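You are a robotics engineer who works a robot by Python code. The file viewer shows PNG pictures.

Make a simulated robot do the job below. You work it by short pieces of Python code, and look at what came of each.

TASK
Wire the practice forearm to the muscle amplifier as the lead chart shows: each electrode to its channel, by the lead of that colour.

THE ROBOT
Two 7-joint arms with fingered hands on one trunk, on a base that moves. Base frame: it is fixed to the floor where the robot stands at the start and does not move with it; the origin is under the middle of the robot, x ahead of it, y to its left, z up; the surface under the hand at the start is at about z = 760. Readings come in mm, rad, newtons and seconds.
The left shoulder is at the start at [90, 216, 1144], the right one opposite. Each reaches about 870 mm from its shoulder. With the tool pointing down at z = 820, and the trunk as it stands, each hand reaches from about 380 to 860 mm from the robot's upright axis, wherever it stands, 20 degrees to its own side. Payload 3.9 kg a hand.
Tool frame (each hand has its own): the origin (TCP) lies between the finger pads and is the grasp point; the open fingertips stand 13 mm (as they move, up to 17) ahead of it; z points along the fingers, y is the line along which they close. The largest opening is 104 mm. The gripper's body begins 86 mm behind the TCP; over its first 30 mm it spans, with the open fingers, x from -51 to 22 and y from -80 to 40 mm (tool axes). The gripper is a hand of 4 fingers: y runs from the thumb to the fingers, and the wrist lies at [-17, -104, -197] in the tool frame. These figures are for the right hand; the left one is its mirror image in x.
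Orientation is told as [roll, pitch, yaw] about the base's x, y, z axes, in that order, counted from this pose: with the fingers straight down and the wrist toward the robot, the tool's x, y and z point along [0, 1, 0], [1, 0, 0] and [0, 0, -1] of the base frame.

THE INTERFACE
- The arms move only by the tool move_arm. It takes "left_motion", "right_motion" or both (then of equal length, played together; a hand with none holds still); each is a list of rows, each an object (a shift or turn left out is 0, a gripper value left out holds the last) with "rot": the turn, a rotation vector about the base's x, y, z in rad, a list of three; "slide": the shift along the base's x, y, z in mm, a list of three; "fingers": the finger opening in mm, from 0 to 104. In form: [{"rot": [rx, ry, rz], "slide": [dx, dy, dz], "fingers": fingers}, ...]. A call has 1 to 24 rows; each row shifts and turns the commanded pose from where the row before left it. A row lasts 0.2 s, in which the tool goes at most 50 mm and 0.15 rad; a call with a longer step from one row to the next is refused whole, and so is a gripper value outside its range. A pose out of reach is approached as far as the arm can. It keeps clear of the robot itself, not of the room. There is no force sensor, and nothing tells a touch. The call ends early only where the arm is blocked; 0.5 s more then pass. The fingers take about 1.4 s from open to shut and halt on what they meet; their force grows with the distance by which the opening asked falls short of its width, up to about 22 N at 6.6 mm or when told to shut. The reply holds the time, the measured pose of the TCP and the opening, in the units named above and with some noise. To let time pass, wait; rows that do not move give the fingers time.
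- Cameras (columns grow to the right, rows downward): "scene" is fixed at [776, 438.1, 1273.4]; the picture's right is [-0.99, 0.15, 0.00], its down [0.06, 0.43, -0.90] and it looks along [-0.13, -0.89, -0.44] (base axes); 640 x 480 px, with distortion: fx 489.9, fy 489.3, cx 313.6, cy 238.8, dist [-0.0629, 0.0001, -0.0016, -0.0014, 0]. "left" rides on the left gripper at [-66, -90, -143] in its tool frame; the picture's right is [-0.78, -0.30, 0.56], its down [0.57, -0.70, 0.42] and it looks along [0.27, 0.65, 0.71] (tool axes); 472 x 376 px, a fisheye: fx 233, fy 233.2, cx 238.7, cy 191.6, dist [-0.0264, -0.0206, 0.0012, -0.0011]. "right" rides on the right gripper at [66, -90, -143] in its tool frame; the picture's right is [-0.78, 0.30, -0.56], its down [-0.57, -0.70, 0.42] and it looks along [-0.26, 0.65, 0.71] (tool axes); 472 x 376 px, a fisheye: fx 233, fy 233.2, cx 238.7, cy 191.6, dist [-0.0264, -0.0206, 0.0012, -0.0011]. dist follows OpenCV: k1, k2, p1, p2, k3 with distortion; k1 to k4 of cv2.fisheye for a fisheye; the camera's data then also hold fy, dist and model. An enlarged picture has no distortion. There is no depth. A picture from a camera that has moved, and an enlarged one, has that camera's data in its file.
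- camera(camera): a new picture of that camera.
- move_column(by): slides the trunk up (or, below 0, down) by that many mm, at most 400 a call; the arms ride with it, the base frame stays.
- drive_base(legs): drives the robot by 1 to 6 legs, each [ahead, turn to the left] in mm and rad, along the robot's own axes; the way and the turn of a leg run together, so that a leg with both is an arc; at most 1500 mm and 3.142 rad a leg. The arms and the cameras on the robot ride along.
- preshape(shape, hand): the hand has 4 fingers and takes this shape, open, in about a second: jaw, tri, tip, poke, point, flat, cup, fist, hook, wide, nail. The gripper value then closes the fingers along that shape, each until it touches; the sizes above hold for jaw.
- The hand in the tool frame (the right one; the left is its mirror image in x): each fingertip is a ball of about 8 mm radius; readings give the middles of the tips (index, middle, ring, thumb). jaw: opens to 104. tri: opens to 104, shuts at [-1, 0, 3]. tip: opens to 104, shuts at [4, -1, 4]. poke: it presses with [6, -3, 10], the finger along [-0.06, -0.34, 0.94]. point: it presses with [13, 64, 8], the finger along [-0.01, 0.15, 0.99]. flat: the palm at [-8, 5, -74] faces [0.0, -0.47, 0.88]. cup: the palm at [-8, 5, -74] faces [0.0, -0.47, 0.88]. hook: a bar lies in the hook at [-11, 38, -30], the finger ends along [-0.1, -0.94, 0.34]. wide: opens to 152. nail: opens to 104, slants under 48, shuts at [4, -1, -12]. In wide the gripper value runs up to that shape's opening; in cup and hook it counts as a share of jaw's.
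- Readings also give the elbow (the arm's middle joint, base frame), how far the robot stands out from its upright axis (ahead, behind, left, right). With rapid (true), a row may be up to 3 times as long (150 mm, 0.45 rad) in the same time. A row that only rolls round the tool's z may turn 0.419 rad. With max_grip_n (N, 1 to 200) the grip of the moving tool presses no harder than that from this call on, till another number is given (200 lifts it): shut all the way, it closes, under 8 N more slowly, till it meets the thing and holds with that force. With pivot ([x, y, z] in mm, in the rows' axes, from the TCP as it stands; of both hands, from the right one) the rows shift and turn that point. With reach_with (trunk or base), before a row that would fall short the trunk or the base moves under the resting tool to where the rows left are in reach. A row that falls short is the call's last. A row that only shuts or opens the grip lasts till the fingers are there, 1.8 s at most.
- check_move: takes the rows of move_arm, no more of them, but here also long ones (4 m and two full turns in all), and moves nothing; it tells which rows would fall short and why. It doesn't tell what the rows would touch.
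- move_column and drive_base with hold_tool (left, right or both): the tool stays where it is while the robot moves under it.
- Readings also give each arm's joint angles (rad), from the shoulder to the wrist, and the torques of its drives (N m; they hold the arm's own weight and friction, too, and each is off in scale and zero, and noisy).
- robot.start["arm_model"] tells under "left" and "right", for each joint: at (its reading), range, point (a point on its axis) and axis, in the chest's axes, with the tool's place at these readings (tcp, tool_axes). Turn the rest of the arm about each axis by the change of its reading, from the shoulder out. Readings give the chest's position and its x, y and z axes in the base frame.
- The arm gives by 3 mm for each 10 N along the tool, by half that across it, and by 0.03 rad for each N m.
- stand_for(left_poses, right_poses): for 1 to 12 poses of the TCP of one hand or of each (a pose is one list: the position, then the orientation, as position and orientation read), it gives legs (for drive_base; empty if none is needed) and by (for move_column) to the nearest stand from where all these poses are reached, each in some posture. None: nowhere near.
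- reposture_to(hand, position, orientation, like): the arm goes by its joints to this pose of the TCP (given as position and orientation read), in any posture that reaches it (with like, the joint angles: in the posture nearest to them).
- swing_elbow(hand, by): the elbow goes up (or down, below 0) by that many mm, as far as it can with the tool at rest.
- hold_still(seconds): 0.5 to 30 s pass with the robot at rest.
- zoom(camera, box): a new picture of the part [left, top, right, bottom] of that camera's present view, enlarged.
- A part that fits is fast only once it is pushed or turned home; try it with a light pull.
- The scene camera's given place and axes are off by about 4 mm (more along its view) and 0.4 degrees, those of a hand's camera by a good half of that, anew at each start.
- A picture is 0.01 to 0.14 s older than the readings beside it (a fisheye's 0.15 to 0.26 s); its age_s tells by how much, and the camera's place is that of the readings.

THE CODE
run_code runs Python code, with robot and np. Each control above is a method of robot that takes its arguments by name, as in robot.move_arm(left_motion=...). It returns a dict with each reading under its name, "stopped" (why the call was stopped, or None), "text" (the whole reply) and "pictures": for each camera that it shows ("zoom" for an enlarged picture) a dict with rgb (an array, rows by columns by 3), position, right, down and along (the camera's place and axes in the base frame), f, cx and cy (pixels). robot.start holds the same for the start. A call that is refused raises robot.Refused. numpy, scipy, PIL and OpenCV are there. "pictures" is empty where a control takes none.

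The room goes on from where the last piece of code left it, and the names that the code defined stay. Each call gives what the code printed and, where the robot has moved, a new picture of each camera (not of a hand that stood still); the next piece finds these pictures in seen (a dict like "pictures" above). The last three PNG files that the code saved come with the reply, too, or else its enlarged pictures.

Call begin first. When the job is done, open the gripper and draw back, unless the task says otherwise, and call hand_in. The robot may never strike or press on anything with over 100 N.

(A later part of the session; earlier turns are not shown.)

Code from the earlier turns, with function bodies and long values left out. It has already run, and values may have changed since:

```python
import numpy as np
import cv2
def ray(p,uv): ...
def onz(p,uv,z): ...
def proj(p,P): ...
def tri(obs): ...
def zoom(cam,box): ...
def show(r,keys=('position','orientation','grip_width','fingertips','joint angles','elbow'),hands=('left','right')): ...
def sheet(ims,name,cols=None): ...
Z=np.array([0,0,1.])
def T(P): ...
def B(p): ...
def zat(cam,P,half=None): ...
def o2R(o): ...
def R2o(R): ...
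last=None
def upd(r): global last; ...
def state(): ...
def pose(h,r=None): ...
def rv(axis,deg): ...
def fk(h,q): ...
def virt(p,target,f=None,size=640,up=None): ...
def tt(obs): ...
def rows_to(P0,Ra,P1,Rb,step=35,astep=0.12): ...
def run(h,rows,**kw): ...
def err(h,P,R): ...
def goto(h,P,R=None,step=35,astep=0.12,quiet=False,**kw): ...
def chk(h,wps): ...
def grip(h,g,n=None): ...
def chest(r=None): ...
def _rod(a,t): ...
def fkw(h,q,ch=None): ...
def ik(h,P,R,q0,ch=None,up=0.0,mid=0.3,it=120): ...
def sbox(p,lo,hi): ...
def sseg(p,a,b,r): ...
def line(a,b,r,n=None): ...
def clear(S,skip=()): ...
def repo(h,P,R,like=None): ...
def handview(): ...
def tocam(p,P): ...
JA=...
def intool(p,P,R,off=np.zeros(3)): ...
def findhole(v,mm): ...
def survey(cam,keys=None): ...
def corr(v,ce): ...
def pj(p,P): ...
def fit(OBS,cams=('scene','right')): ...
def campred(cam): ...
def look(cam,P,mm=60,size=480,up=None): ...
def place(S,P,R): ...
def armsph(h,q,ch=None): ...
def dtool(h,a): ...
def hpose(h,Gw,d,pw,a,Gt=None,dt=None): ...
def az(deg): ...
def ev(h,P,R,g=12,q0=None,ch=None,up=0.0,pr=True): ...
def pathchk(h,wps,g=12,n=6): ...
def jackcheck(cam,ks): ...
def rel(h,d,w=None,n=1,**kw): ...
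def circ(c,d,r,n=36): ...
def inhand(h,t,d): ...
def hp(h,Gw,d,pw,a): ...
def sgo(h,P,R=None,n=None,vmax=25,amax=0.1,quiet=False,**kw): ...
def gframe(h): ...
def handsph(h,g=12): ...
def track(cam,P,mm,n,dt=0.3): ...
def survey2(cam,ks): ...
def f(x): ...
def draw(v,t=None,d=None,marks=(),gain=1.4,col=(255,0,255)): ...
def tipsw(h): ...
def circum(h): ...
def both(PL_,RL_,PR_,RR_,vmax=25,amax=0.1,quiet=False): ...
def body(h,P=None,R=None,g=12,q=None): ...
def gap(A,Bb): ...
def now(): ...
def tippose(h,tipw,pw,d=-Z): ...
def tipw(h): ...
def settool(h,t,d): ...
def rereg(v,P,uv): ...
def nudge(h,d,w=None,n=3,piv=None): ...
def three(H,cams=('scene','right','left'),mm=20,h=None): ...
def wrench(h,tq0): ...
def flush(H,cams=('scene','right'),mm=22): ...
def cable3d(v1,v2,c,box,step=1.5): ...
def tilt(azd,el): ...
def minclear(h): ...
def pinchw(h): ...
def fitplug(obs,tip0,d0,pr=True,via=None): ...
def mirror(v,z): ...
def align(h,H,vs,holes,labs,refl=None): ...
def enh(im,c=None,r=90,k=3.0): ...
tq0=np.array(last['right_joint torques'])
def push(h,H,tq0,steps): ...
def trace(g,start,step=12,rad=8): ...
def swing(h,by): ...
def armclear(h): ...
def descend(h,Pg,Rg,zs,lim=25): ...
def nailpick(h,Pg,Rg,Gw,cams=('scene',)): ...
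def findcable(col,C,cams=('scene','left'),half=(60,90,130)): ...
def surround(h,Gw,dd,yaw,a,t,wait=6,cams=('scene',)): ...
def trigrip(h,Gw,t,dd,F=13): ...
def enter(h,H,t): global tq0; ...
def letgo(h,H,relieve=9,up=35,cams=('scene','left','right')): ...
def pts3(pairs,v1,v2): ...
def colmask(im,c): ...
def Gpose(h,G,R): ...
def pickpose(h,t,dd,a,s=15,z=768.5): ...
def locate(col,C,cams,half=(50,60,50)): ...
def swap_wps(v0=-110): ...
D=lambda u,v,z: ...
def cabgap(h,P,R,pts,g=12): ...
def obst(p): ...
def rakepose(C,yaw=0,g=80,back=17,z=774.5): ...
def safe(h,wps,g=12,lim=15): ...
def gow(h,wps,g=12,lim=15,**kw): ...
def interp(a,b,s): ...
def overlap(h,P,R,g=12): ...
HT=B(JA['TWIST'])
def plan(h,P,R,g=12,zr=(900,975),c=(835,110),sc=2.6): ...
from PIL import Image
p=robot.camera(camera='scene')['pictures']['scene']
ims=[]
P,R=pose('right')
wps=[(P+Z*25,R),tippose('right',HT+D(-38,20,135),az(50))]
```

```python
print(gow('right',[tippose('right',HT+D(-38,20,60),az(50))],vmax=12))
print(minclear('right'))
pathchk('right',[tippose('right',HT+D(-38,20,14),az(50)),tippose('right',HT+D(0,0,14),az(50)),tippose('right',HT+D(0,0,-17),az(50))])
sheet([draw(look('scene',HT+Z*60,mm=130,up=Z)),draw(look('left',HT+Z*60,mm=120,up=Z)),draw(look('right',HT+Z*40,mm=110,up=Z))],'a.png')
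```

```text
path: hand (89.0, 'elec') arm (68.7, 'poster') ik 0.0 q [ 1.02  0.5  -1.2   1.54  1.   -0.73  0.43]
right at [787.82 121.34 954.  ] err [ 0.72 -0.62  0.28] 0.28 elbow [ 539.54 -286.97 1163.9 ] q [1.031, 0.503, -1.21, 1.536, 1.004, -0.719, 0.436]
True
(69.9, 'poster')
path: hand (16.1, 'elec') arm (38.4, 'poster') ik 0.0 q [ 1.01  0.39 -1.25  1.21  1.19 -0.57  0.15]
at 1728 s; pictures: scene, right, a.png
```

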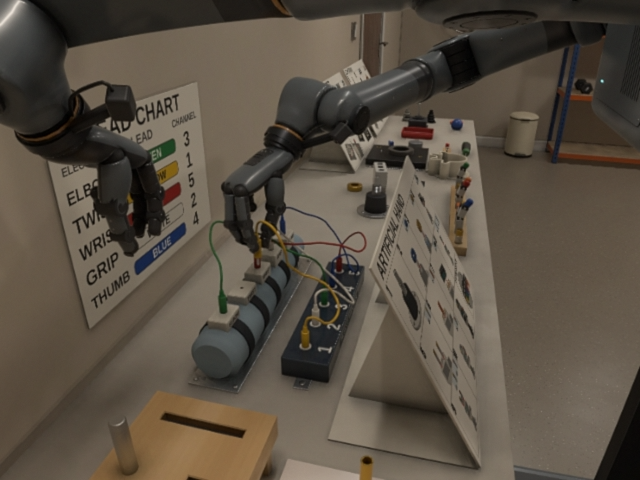

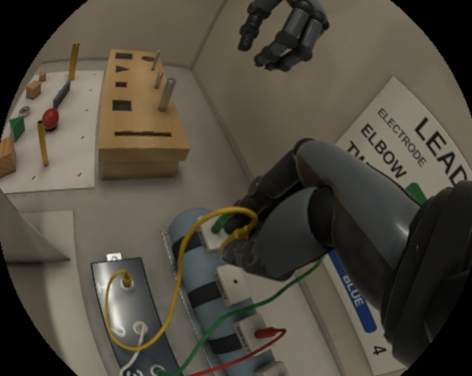

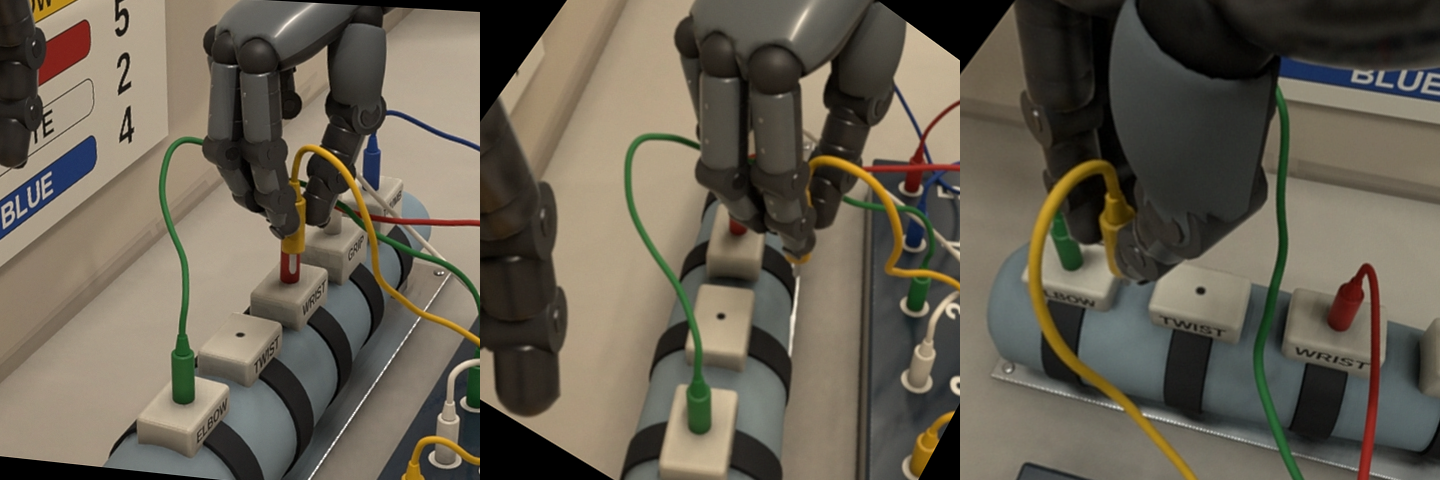

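```python
swing('right',15)
print(gow('right',[tippose('right',HT+D(-38,20,14),az(50))],vmax=10))
print(minclear('right'))
print(gow('right',[tippose('right',HT+D(-19,10,14),az(50))],vmax=8))
print(minclear('right'))
sheet([draw(look('scene',HT+Z*60,mm=130,up=Z)),draw(look('left',HT+Z*60,mm=120,up=Z)),draw(look('right',HT+Z*40,mm=110,up=Z))],'a.png')
```

```text
right elbow [ 541.72 -291.91 1177.3 ] [1.058, 0.517, -1.251, 1.539, 1.014, -0.689, 0.464] (72.4, 'poster')
path: hand (43.0, 'elec') arm (41.5, 'poster') ik 0.0 q [ 1.01  0.46 -1.29  1.44  1.   -0.61  0.42]
right at [789.37 121.04 909.1 ] err [-0.83 -0.32 -0.82] 0.28 elbow [ 534.33 -281.83 1152.8 ] q [1.009, 0.461, -1.283, 1.443, 0.984, -0.62, 0.424]
True
(40.5, 'poster')
path: hand (43.0, 'elec') arm (43.3, 'poster') ik 0.0 q [ 1.03  0.45 -1.27  1.37  1.09 -0.61  0.31]
right at [807.02 111.   908.9 ] err [ 0.53 -0.28 -0.62] 0.27 elbow [ 541.43 -276.63 1163.9 ] q [1.037, 0.456, -1.278, 1.372, 1.098, -0.602, 0.312]
True
(43.6, 'elec')
at 1732 s; pictures: scene, right, a.png
```

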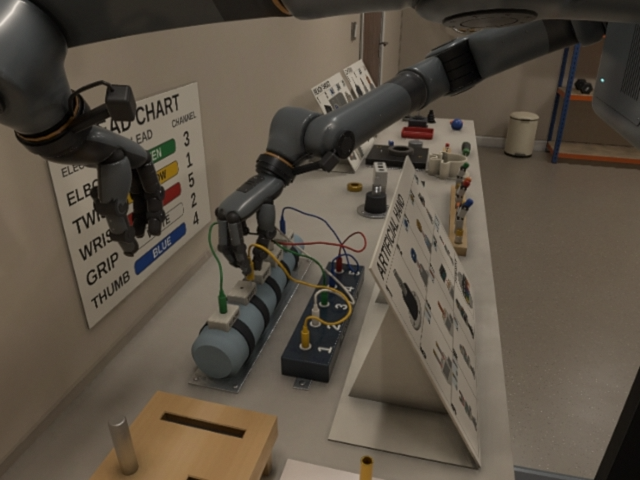

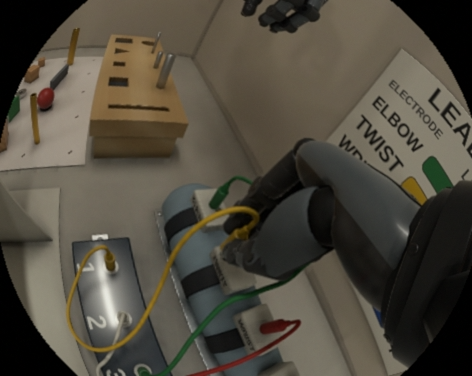

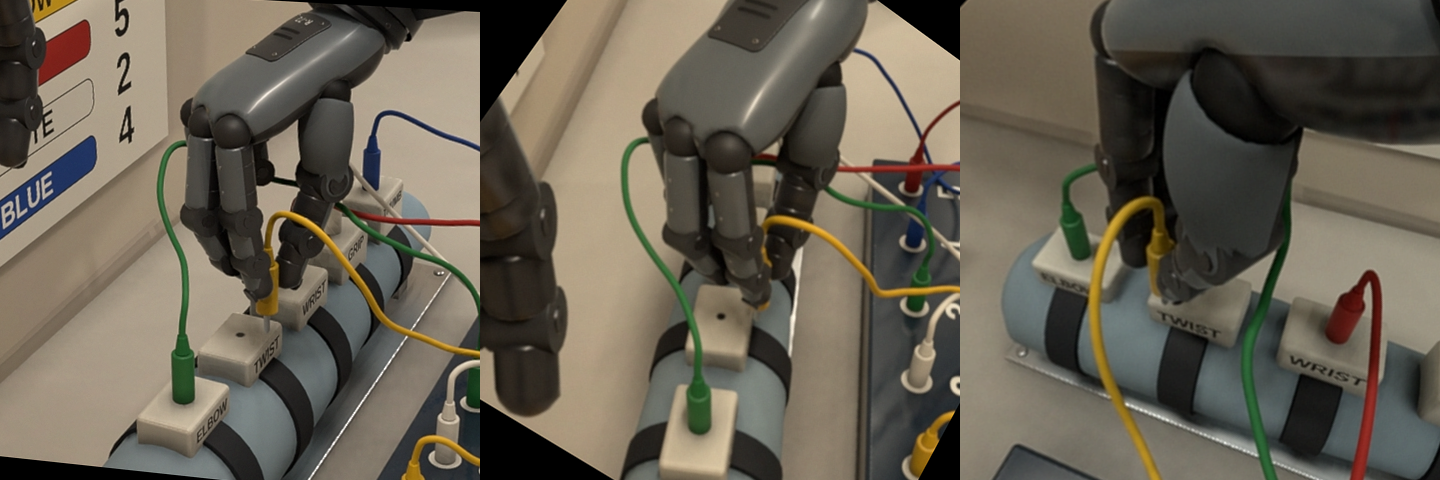

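```python
print(gow('right',[tippose('right',HT+D(0,0,14),az(50))],vmax=6))
print(minclear('right'))
sheet([draw(look('scene',HT+Z*60,mm=130,up=Z)),draw(look('left',HT+Z*60,mm=120,up=Z)),draw(look('right',HT+Z*40,mm=110,up=Z))],'b.png')
vs=three(HT,('scene','right','left'),mm=24,h='right')
```

```text
path: hand (43.5, 'elec') arm (53.5, 'poster') ik 0.0 q [ 1.05  0.44 -1.25  1.29  1.19 -0.61  0.21]
right at [825.78 100.91 907.3 ] err [ 0.77 -0.19  0.98] 0.27 elbow [ 544.16 -272.15 1173.2 ] q [1.077, 0.452, -1.29, 1.302, 1.215, -0.581, 0.216]
True
(44.0, 'elec')
at 1733 s; pictures: scene, right, b.png, a.png
```

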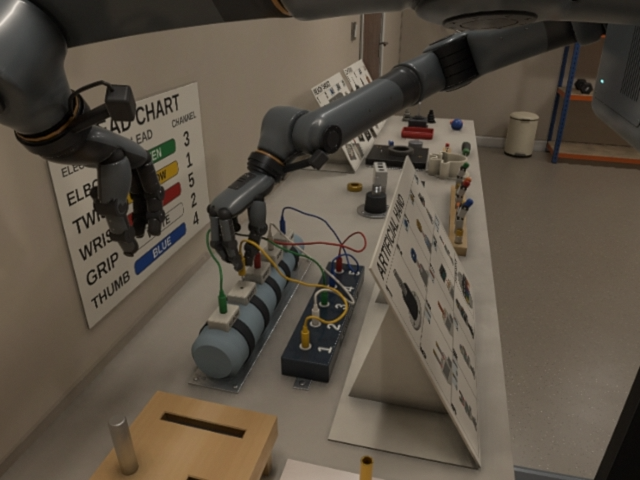

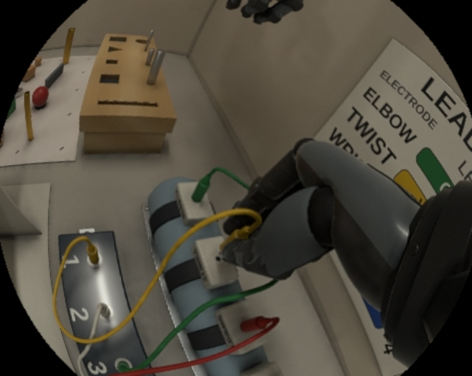

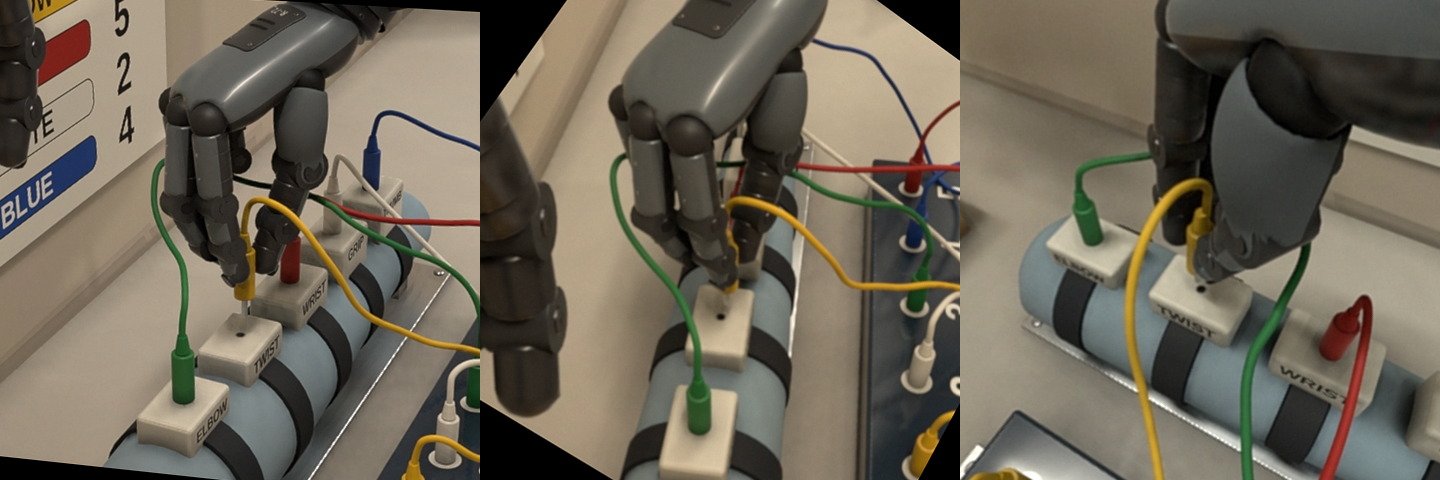

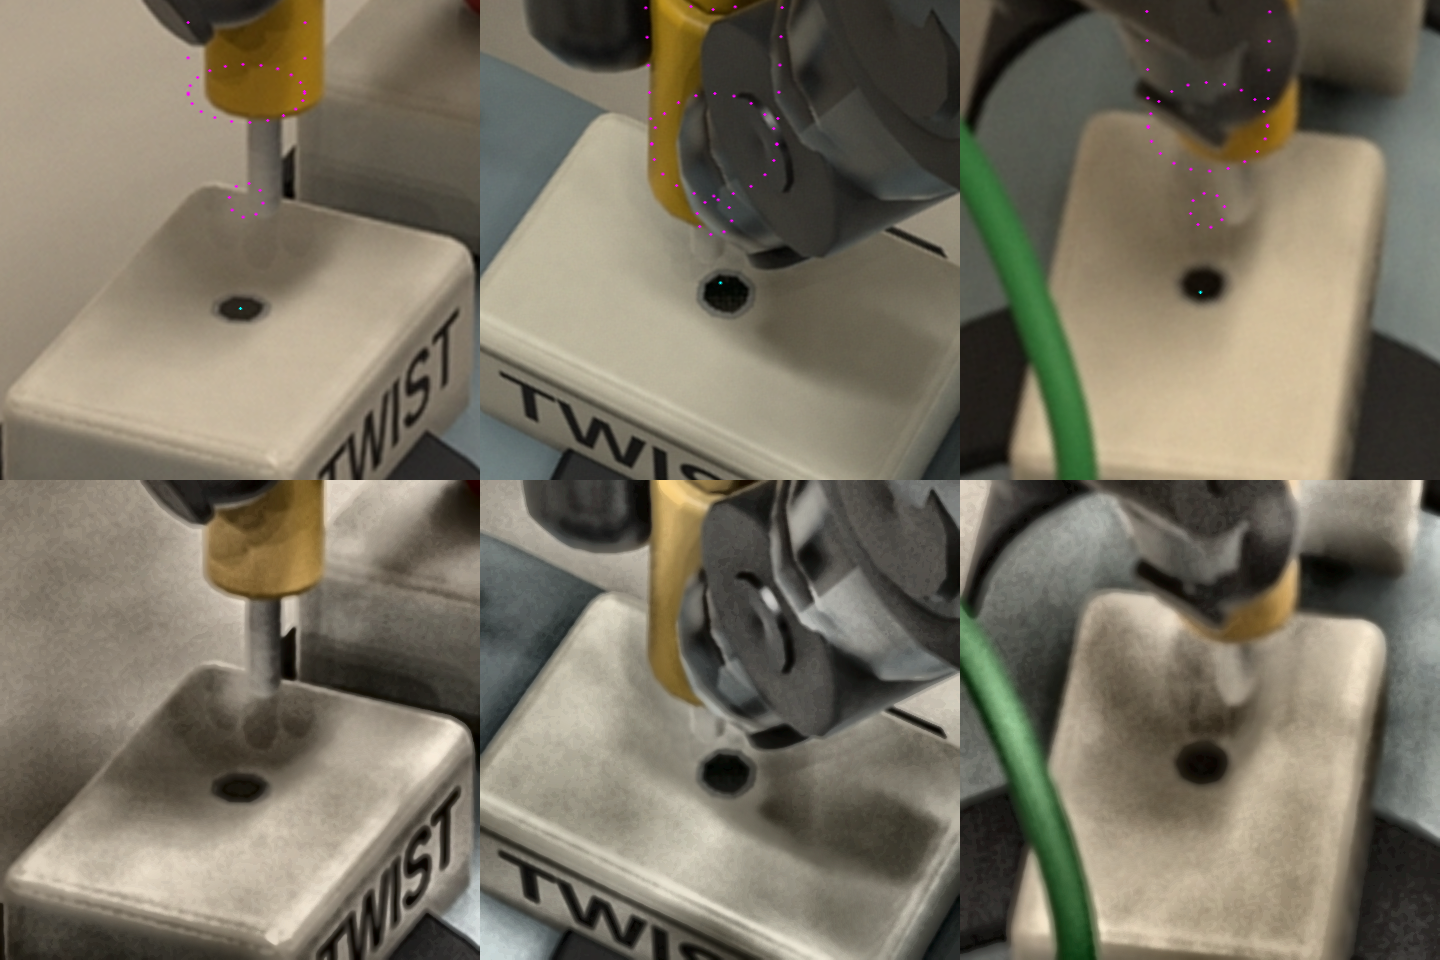

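```python
t,dd=align('right',HT,vs,[(240,309),(246,293),(243,284)],[dict(tip=(263.5,204),face=(264.5,90),axis=[(265,20)]),dict(tip=(227,245),face=(230,172)),dict(tip=(276,208),face=(278,118))])
nudge('right',HT+Z*5-t,n=4)
vs=three(HT,('scene','right','left'),mm=20,h='right')
```

```text
fit res [ 0.3  0.2  0.2  0.2 -0.2 -0.3 -0.2  0.4 -0.  -0.2 -0.1 -0.4 -0.2  0.2  0.6] tip [823.25 105.9  871.24] dir [-0.04  0.09 -1.  ] pinch from face 20.2
tip-hole [-3.21  0.62 13.22] tilt [-2.11  5.  ]
in hand: tip [-1.08 -1.76 36.43] dir [-0.09 -0.07  0.99]
moved [ 3.84 -1.04 -8.9 ] asked [ 3.21 -0.62 -8.22]
at 1735 s; pictures: scene, right, a.png
```

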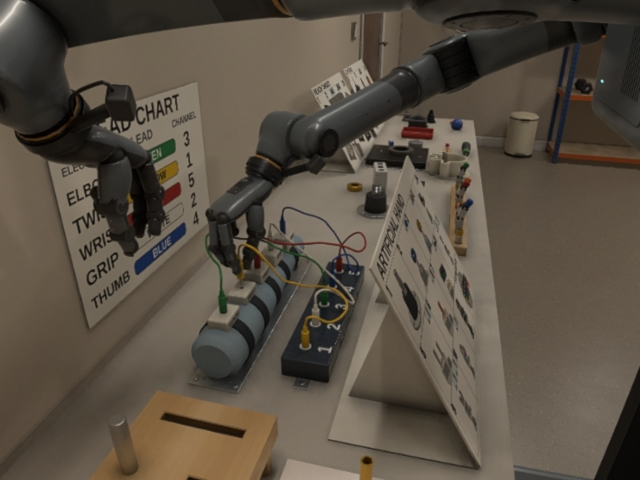

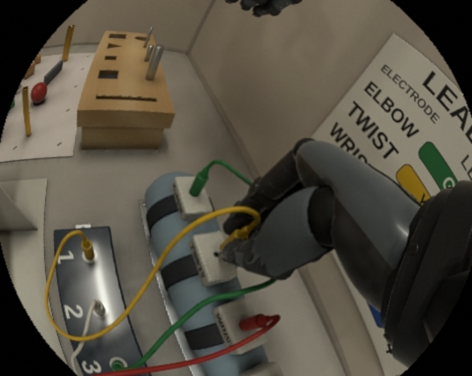

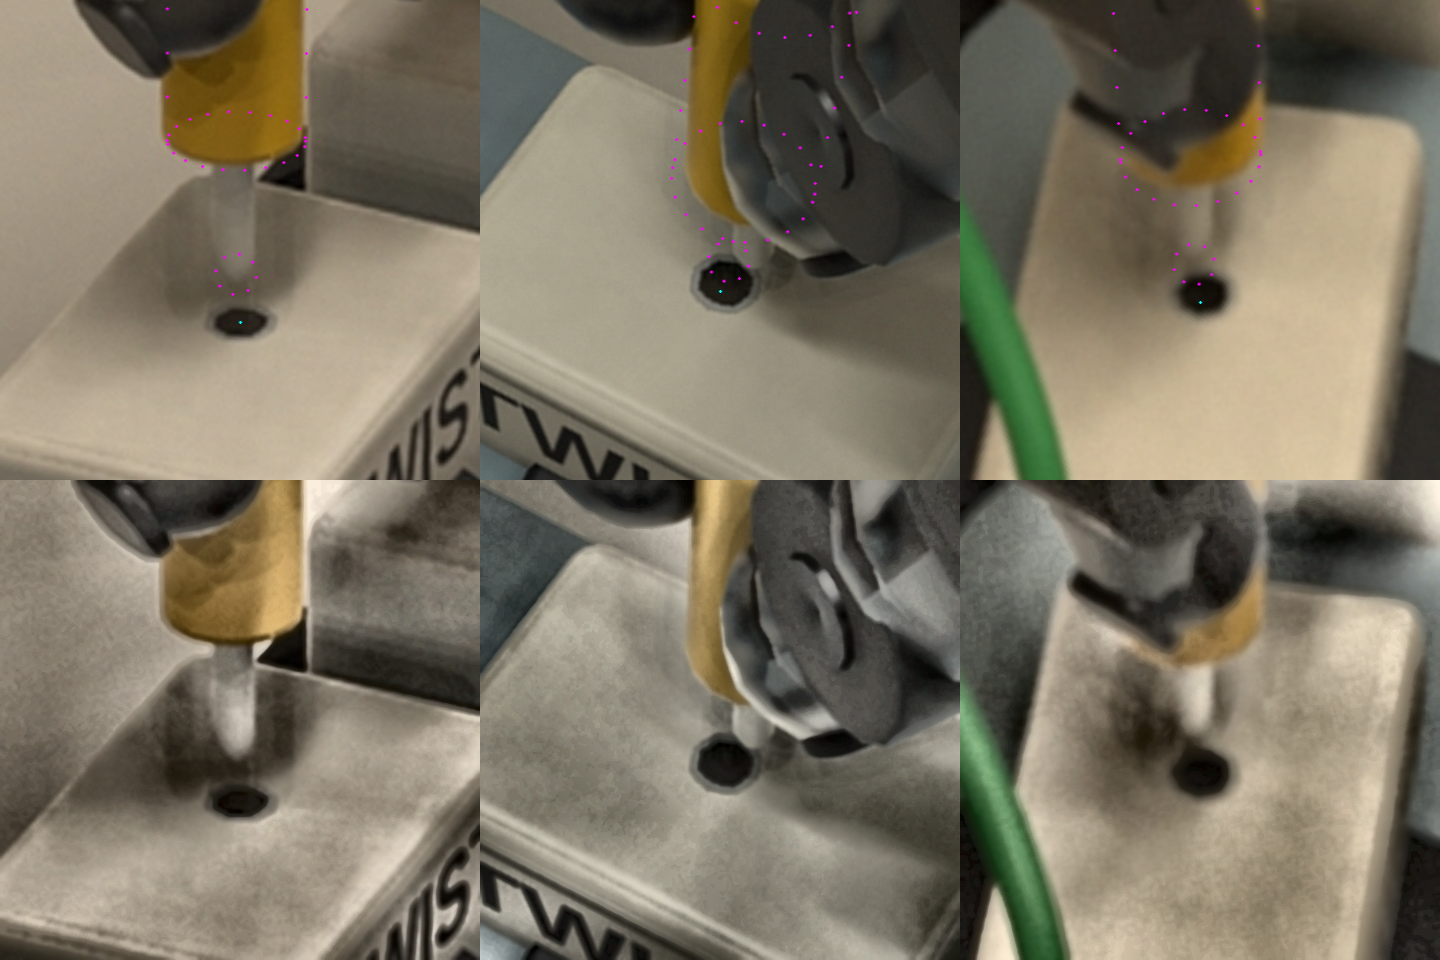

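```python
t,dd=align('right',HT,vs,[(240,322),(246,284),(243,294)],[dict(tip=(233,262),face=(233,133),axis=[(234,20)]),dict(tip=(273,246),face=(280,162)),dict(tip=(236,240),face=(233,137))])
```

```text
fit res [ 0.1 -0.2  0.1 -0.3 -0.  -0.4  0.3  0.1  0.4 -0.4  0.1 -0.3 -0.1  0.1  0.5] tip [827.71 103.82 862.96] dir [-0.03  0.07 -1.  ] pinch from face 19.5
tip-hole [ 1.25 -1.46  4.94] tilt [-1.76  3.98]
in hand: tip [-2.09 -2.05 35.59] dir [-0.1  -0.07  0.99]
at 1735 s; pictures: none, as the robot has not moved
```

```python
w=np.cross(dd,-Z)*0.8
nudge('right',HT+Z*4-t,w,n=4,piv=t)
print(minclear('right'))
vs=three(HT,('scene','right','left'),mm=20,h='right')
```

```text
moved [-3.14  4.41 -0.5 ] asked [-1.25  1.46 -0.94]
(35.1, 'elec')
at 1736 s; pictures: scene, right, a.png
```

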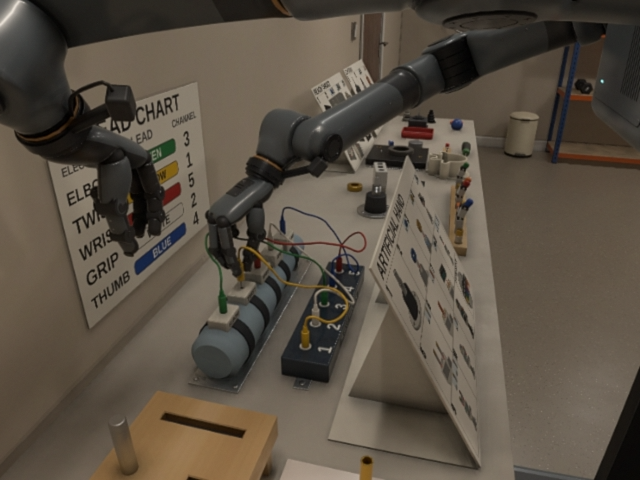

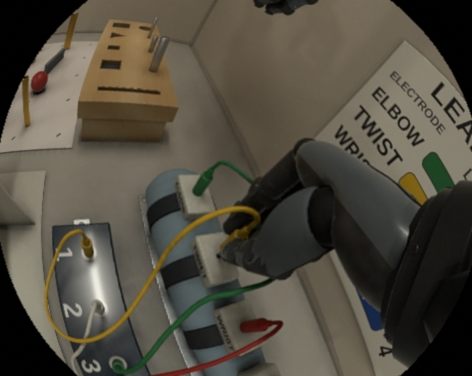

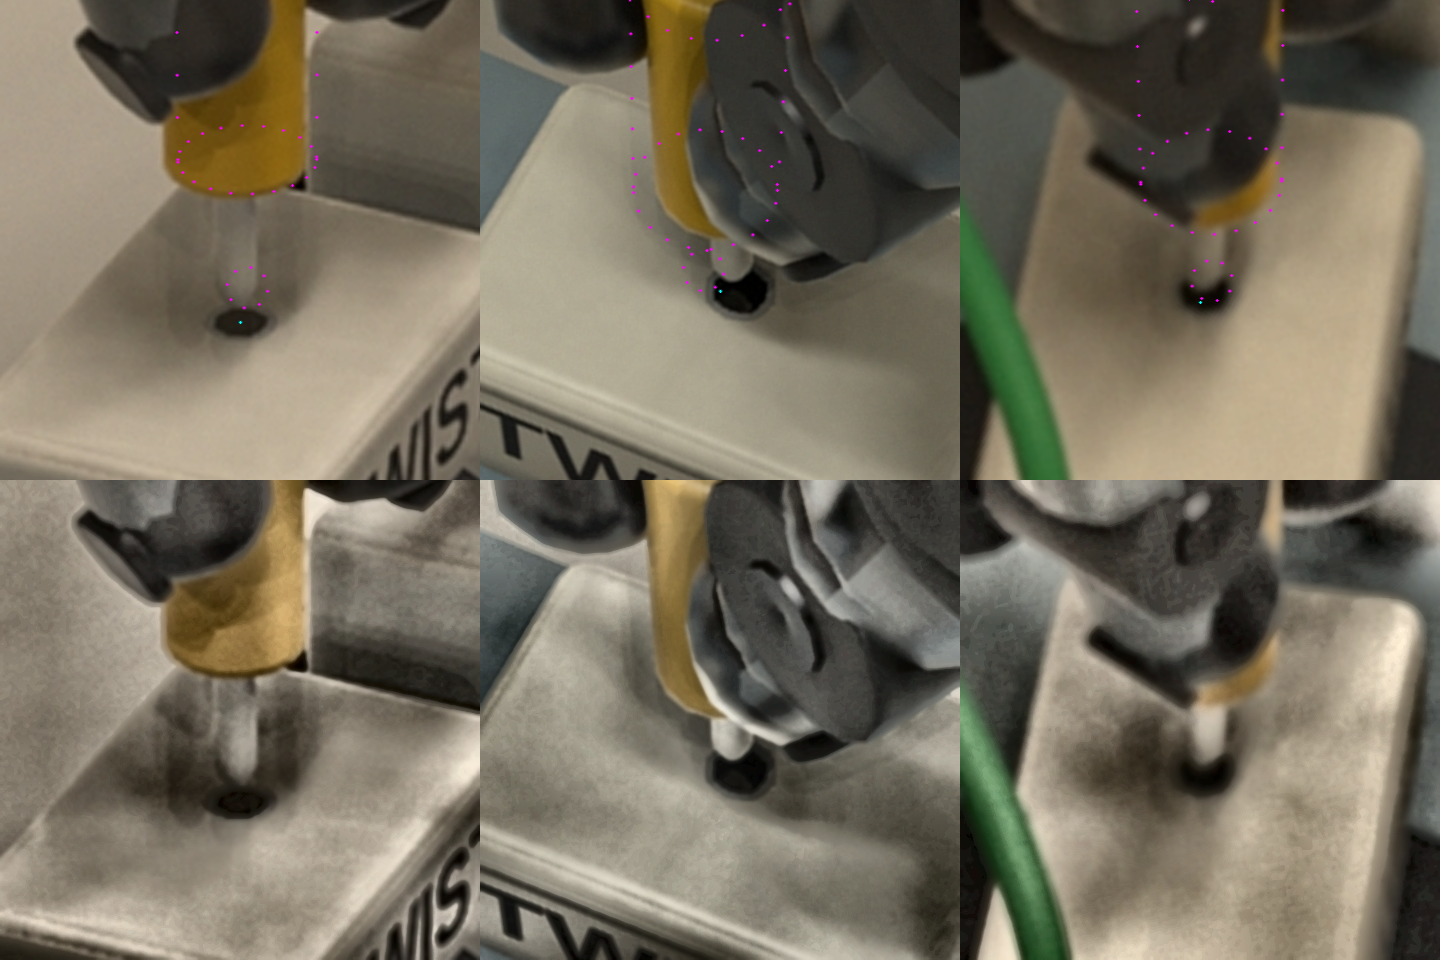

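```python
t,dd=align('right',HT,vs,[(240,322),(260,292),(245,294)],[dict(tip=(237,285),face=(235,164),axis=[(234,40)]),dict(tip=(252,262),face=(249,172)),dict(tip=(248,272),face=(247,177))])
if np.linalg.norm((t-HT)[:2])<1.5:
    print(enter('right',HT,t))
    vs=three(HT,('scene','right','left'),mm=20,h='right')
```

```text
fit res [-0.   0.1  0.  -0.3 -0.  -0.3  0.1  0.   0.5 -0.3 -0.1 -0.2 -0.2 -0.1  0.6] tip [826.31 106.23 862.14] dir [-0.01  0.   -1.  ] pinch from face 19.6
tip-hole [-0.15  0.96  4.12] tilt [-0.55  0.16]
in hand: tip [-2.92 -1.5  35.66] dir [-0.11 -0.08  0.99]
moved [-0.3  -1.55 -0.3 ] asked [ 0.15 -0.96  0.  ]
asked 7.619760876251007 tip [ 0.85  0.42 -1.88] F [-1.69 -0.78  3.1 ] [[7.1, 8.9, 5.3], [-11.1, 0.3, 1.2], [-1.1, -10.4, 3.6]]
(np.float64(-1.8802391237489928), np.float64(3.100637813086435))
at 1740 s; pictures: scene, right, a.png
```

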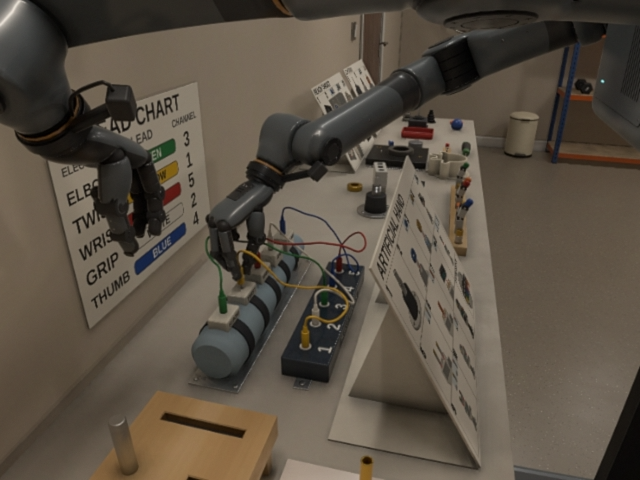

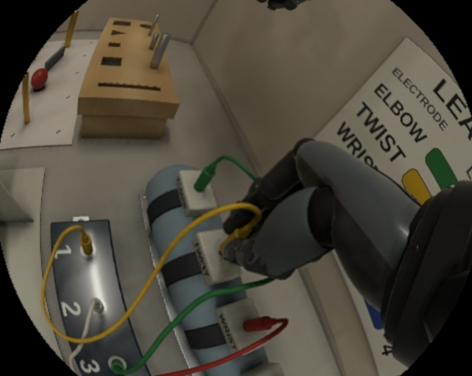

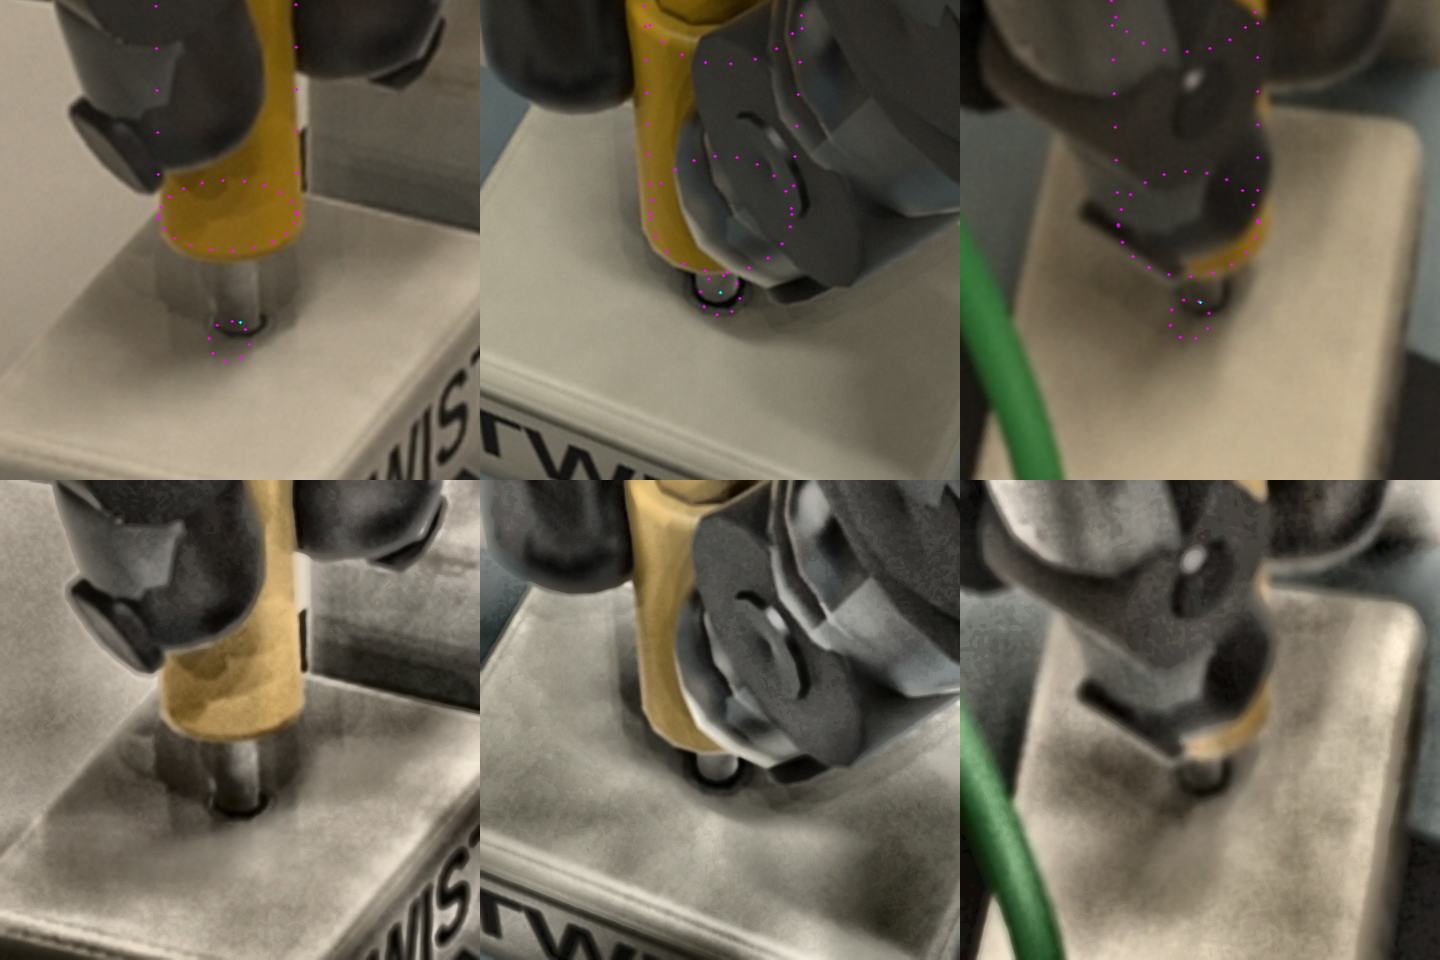

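```python
push('right',HT,tq0,[4,4,3,3])
print(minclear('right'))
sheet(flush(HT,('scene','right','left'))+[draw(look('scene',HT+Z*60,mm=130,up=Z)),draw(look('right',HT+Z*40,mm=110,up=Z)),draw(look('left',HT+Z*60,mm=120,up=Z))],'a.png',3)
```

```text
asked 4 tip [-1.66 -1.   -4.98] F [-0.58  0.07  3.33] [[7.1, 8.9, 5.3], [-11.0, -1.4, 0.5], [-1.1, -10.4, 3.6]]
asked 4 tip [ 1.39  0.01 -7.38] F [-1.02  0.1   6.1 ] [[7.1, 8.9, 5.3], [-11.0, -1.4, 0.5], [-1.1, -10.4, 3.6]]
asked 3 tip [-0.99 -0.77 -8.07] F [-0.55 -0.07  8.64] [[7.1, 8.9, 5.3], [-10.8, -1.9, 0.5], [-1.1, -10.4, 3.6]]
asked 3 tip [  0.02  -0.27 -12.57] F [-2.2  -2.42  8.56] [[7.1, 8.9, 5.3], [-10.8, -1.9, 0.5], [-1.1, -10.4, 3.6]]
(19.1, 'elec')
at 1746 s; pictures: scene, right, a.png
```

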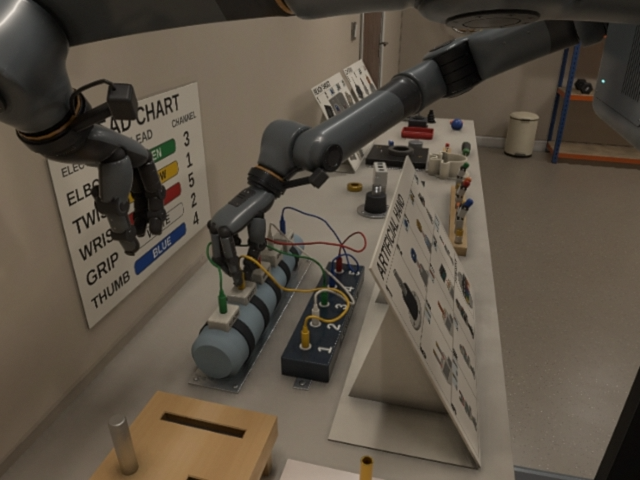

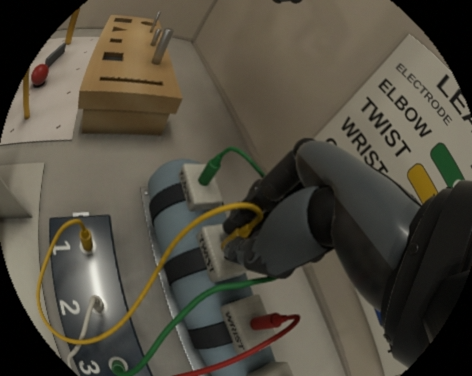

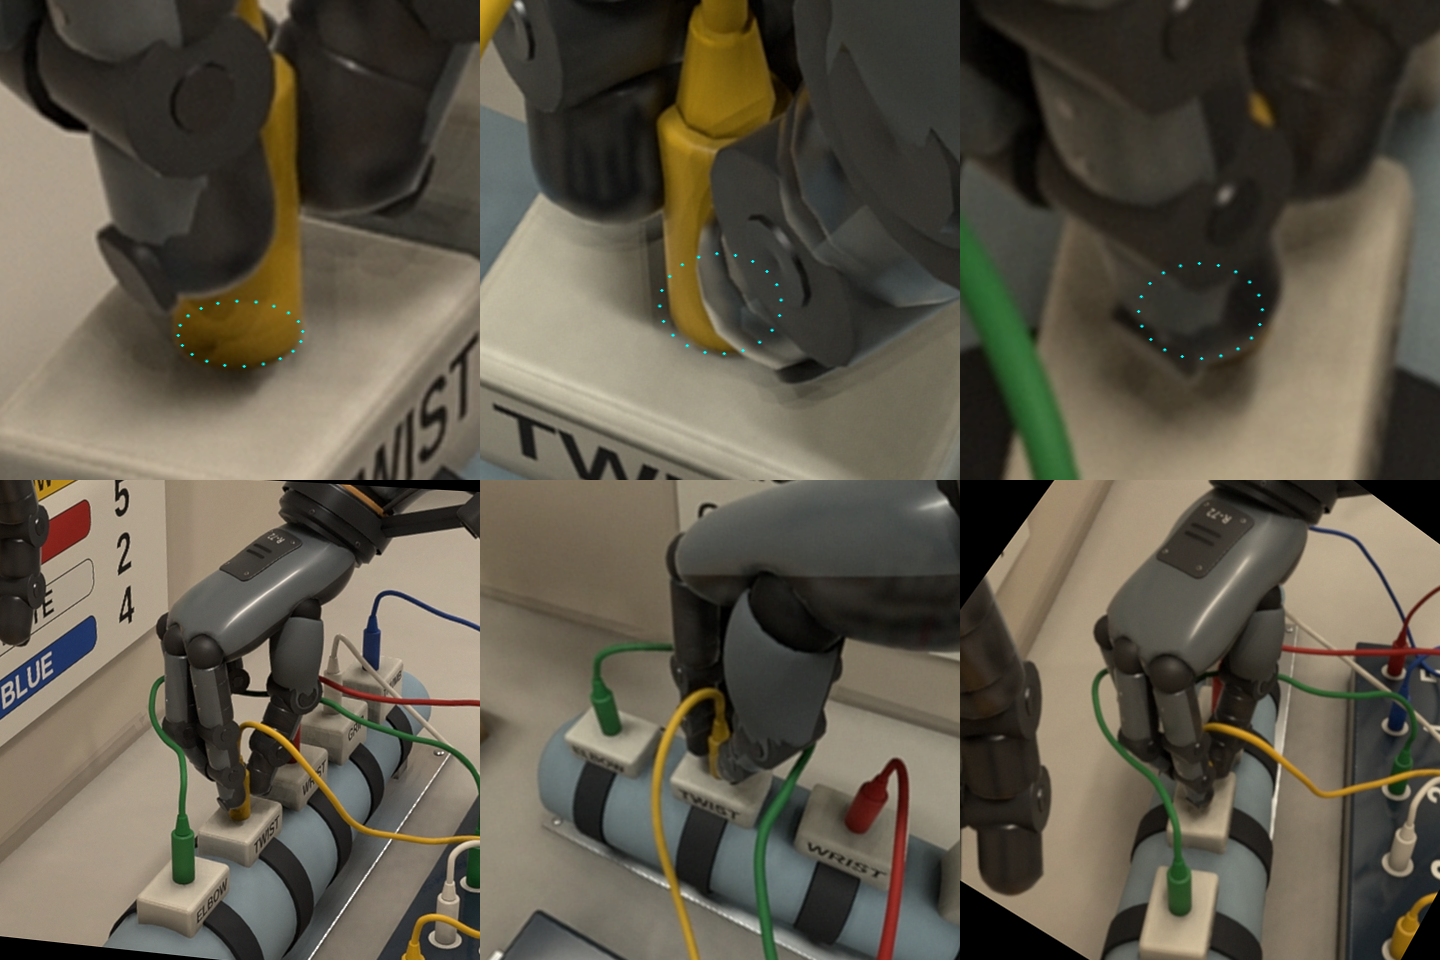

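```python
push('right',HT,tq0,[2,2])
sheet(flush(HT,('scene','right')),'a.png')
```

```text
asked 2 tip [ -1.33  -0.21 -12.27] F [-1.02 -1.81 10.05] [[7.1, 8.9, 5.3], [-10.8, -1.9, 0.5], [-1.1, -10.4, 3.6]]
asked 2 tip [ -1.38  -0.07 -12.77] F [-1.31 -2.34 12.74] [[7.1, 8.9, 5.3], [-10.8, -1.9, 0.5], [-1.1, -10.4, 3.6]]
at 1748 s; pictures: scene, a.png
```

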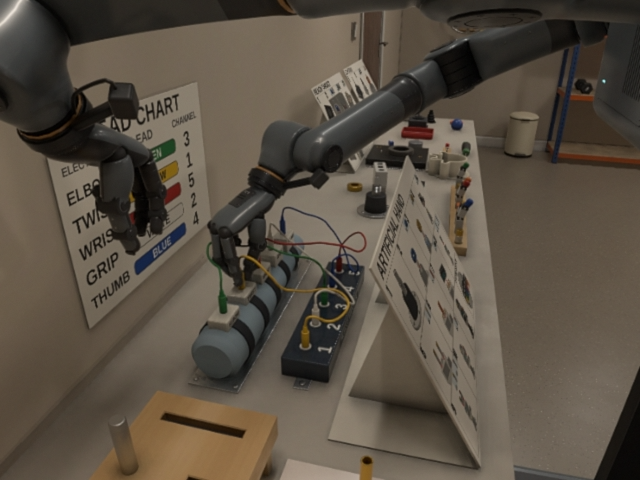

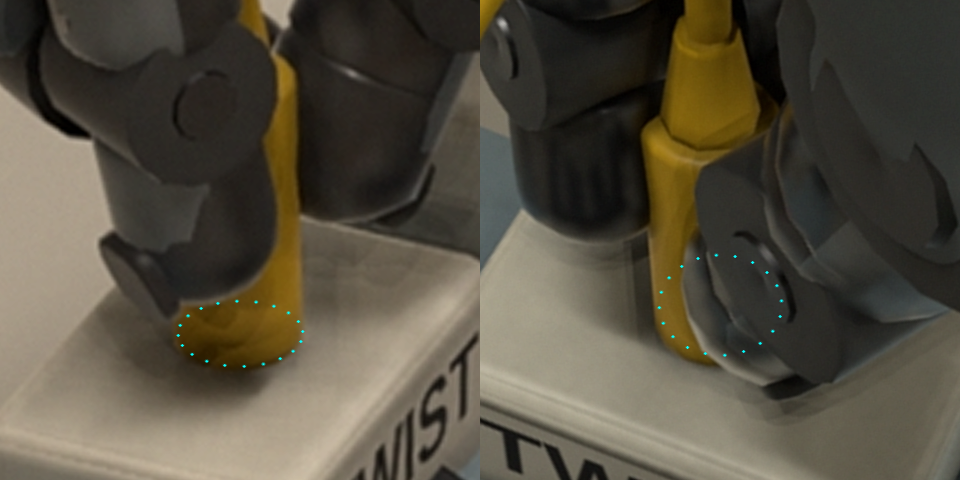

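```python
push('right',HT,tq0,[-7]); grip('right',26,200)
P,R=pose('right'); sgo('right',P+Z*30,vmax=8); print(minclear('right'))
def views(H): sheet([draw(look('scene',H+Z*60,mm=130,up=Z)),draw(look('left',H+Z*60,mm=120,up=Z)),draw(look('right',H+Z*40,mm=110,up=Z))],'a.png')
views(HT)
```

```text
asked -7 tip [ -1.5   -0.64 -12.08] F [-3.05 -2.16  4.6 ] [[7.1, 8.9, 5.3], [-10.8, -1.9, 0.5], [-1.1, -10.4, 3.6]]
right grip 27.3 [[9.2, 21.4, 4.5], [-10.8, 21.2, 2.7], [-28.9, -6.6, -53.7], [0.1, -22.1, 3.0]]
right at [827.11 103.35 911.1 ] err [ 0.49 -0.11 -1.9 ] 0.0 elbow [ 546.57 -264.97 1172.  ] q [1.089, 0.433, -1.295, 1.3, 1.138, -0.625, 0.265]
(47.9, 'elec')
at 1753 s; pictures: scene, right, a.png
```

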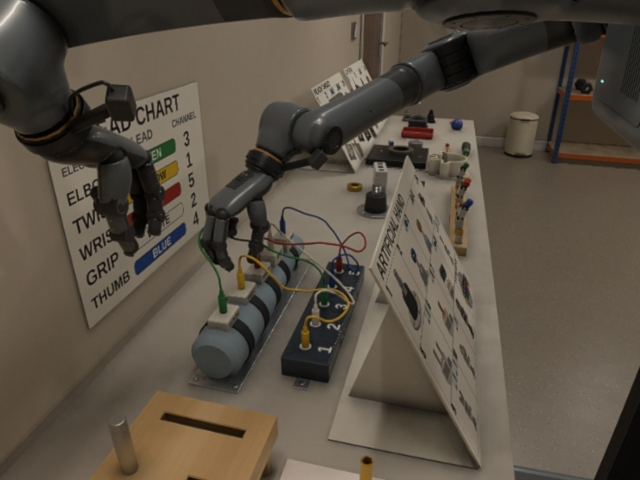

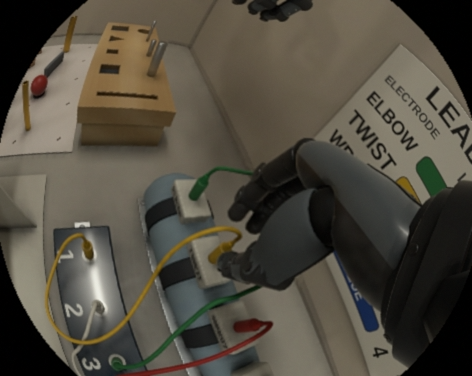

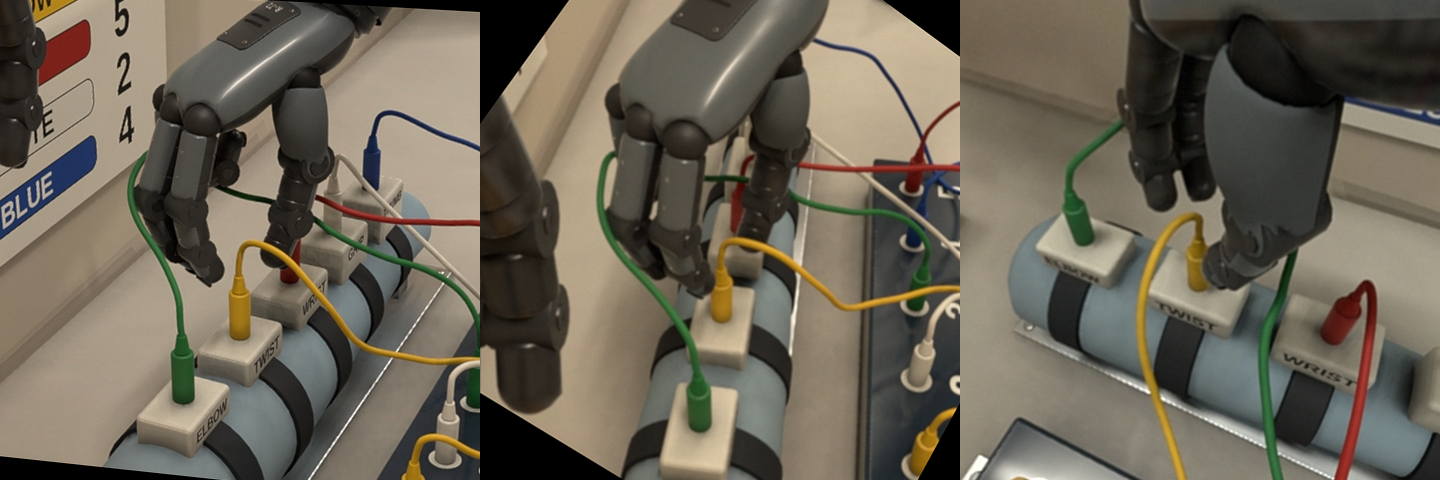

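```python
P,R=pose('right'); gow('right',[(P+D(-8,3,20),R),(P+D(-30,14,32),R)],g=26,vmax=8); print(minclear('right'))
views(HT)
```

```text
path: hand (52.4, 'elec') arm (67.4, 'poster') ik 0.0 q [ 1.07  0.49 -1.27  1.49  1.   -0.71  0.43]
right at [819.62 105.96 930.1 ] err [-0.52  0.4   1.  ] 0.17 elbow [ 549.39 -275.09 1178.9 ] q [1.096, 0.468, -1.279, 1.381, 1.101, -0.663, 0.326]
right at [797.63 117.69 942.8 ] err [-0.52 -0.33  0.3 ] 0.39 elbow [ 546.43 -278.8  1183.7 ] q [1.098, 0.492, -1.293, 1.478, 1.031, -0.695, 0.438]
(75.9, 'poster')
at 1756 s; pictures: scene, right, a.png
```

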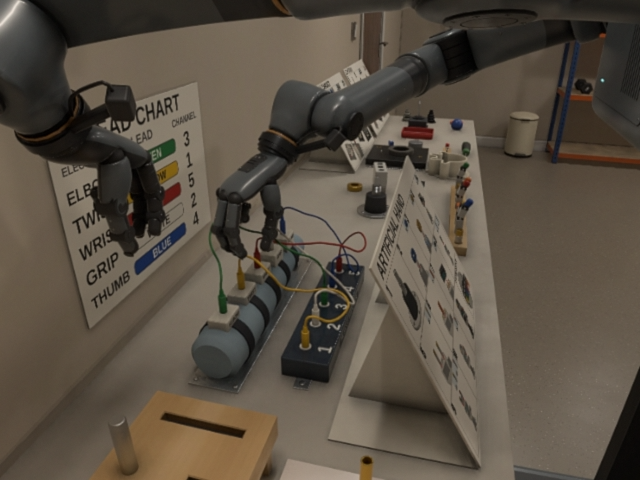

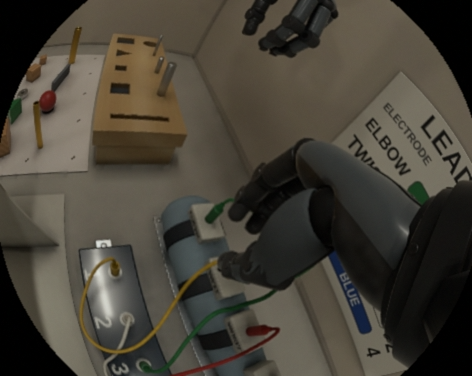

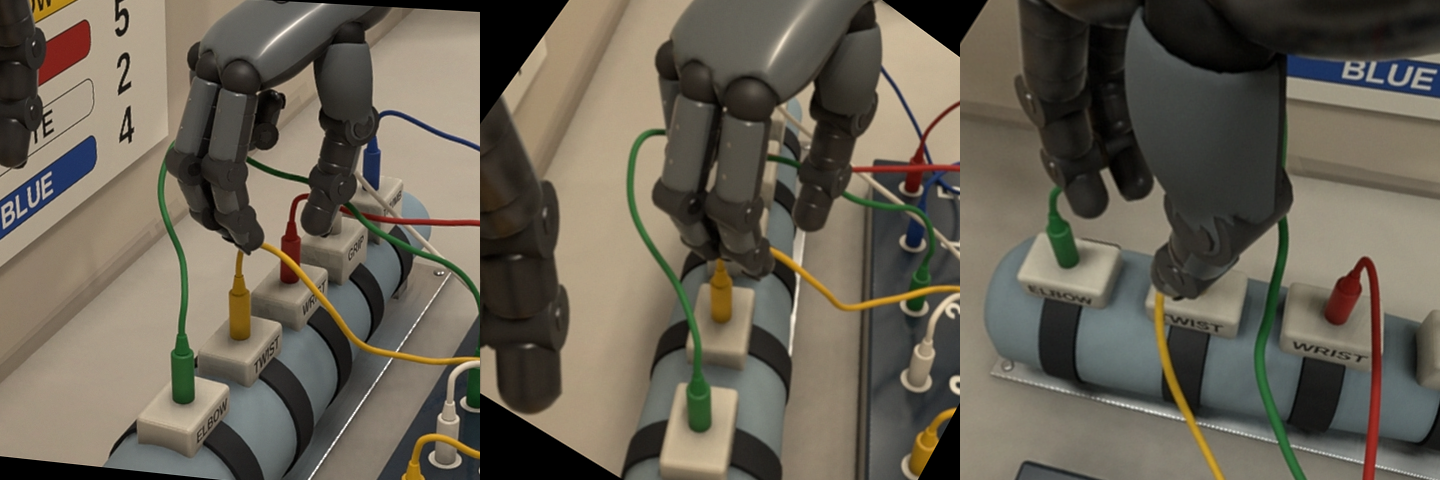

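```python
P,R=pose('right'); gow('right',[(P+D(-5,3,35),R)],g=26,vmax=10)
v1=draw(look('scene',HT+Z*60,mm=130,up=Z))
gow('right',[(P+D(-10,3,90),R)],g=26,vmax=14); print(minclear('right'))
sheet([v1,draw(look('scene',HT+Z*60,mm=130,up=Z)),draw(look('left',HT+Z*60,mm=120,up=Z))],'a.png')
ks=['ELBOW','TWIST','WRIST','GRIP','THUMB',1,2,3,4,5]
ims=[]
for k in ks:
    im=flush(B(JA[k]),('scene',))[0]; cv2.putText(im,str(k),(10,30),0,1,(255,255,255),2); ims.append(im)
sheet(ims[:6],'b.png',3); sheet(ims[6:],'c.png',2)
```

```text
path: hand (83.6, 'elec') arm (79.3, 'poster') ik 0.0 q [ 1.13  0.53 -1.26  1.56  1.04 -0.76  0.48]
right at [792.7  119.45 977.6 ] err [-0.07  1.24  0.2 ] 0.17 elbow [ 547.85 -290.2  1194.4 ] q [1.129, 0.529, -1.258, 1.557, 1.042, -0.757, 0.475]
path: hand (121.3, 'poster') arm (105.6, 'poster') ik 0.0 q [ 1.19  0.58 -1.21  1.65  1.1  -0.85  0.5 ]
right at [ 786.26  121.42 1033.5 ] err [ 1.37 -0.73 -0.7 ] 0.17 elbow [ 554.27 -296.11 1216.5 ] q [1.189, 0.572, -1.196, 1.642, 1.094, -0.853, 0.501]
(138.1, 'poster')
at 1759 s; pictures: scene, right, a.png, b.png, c.png
```

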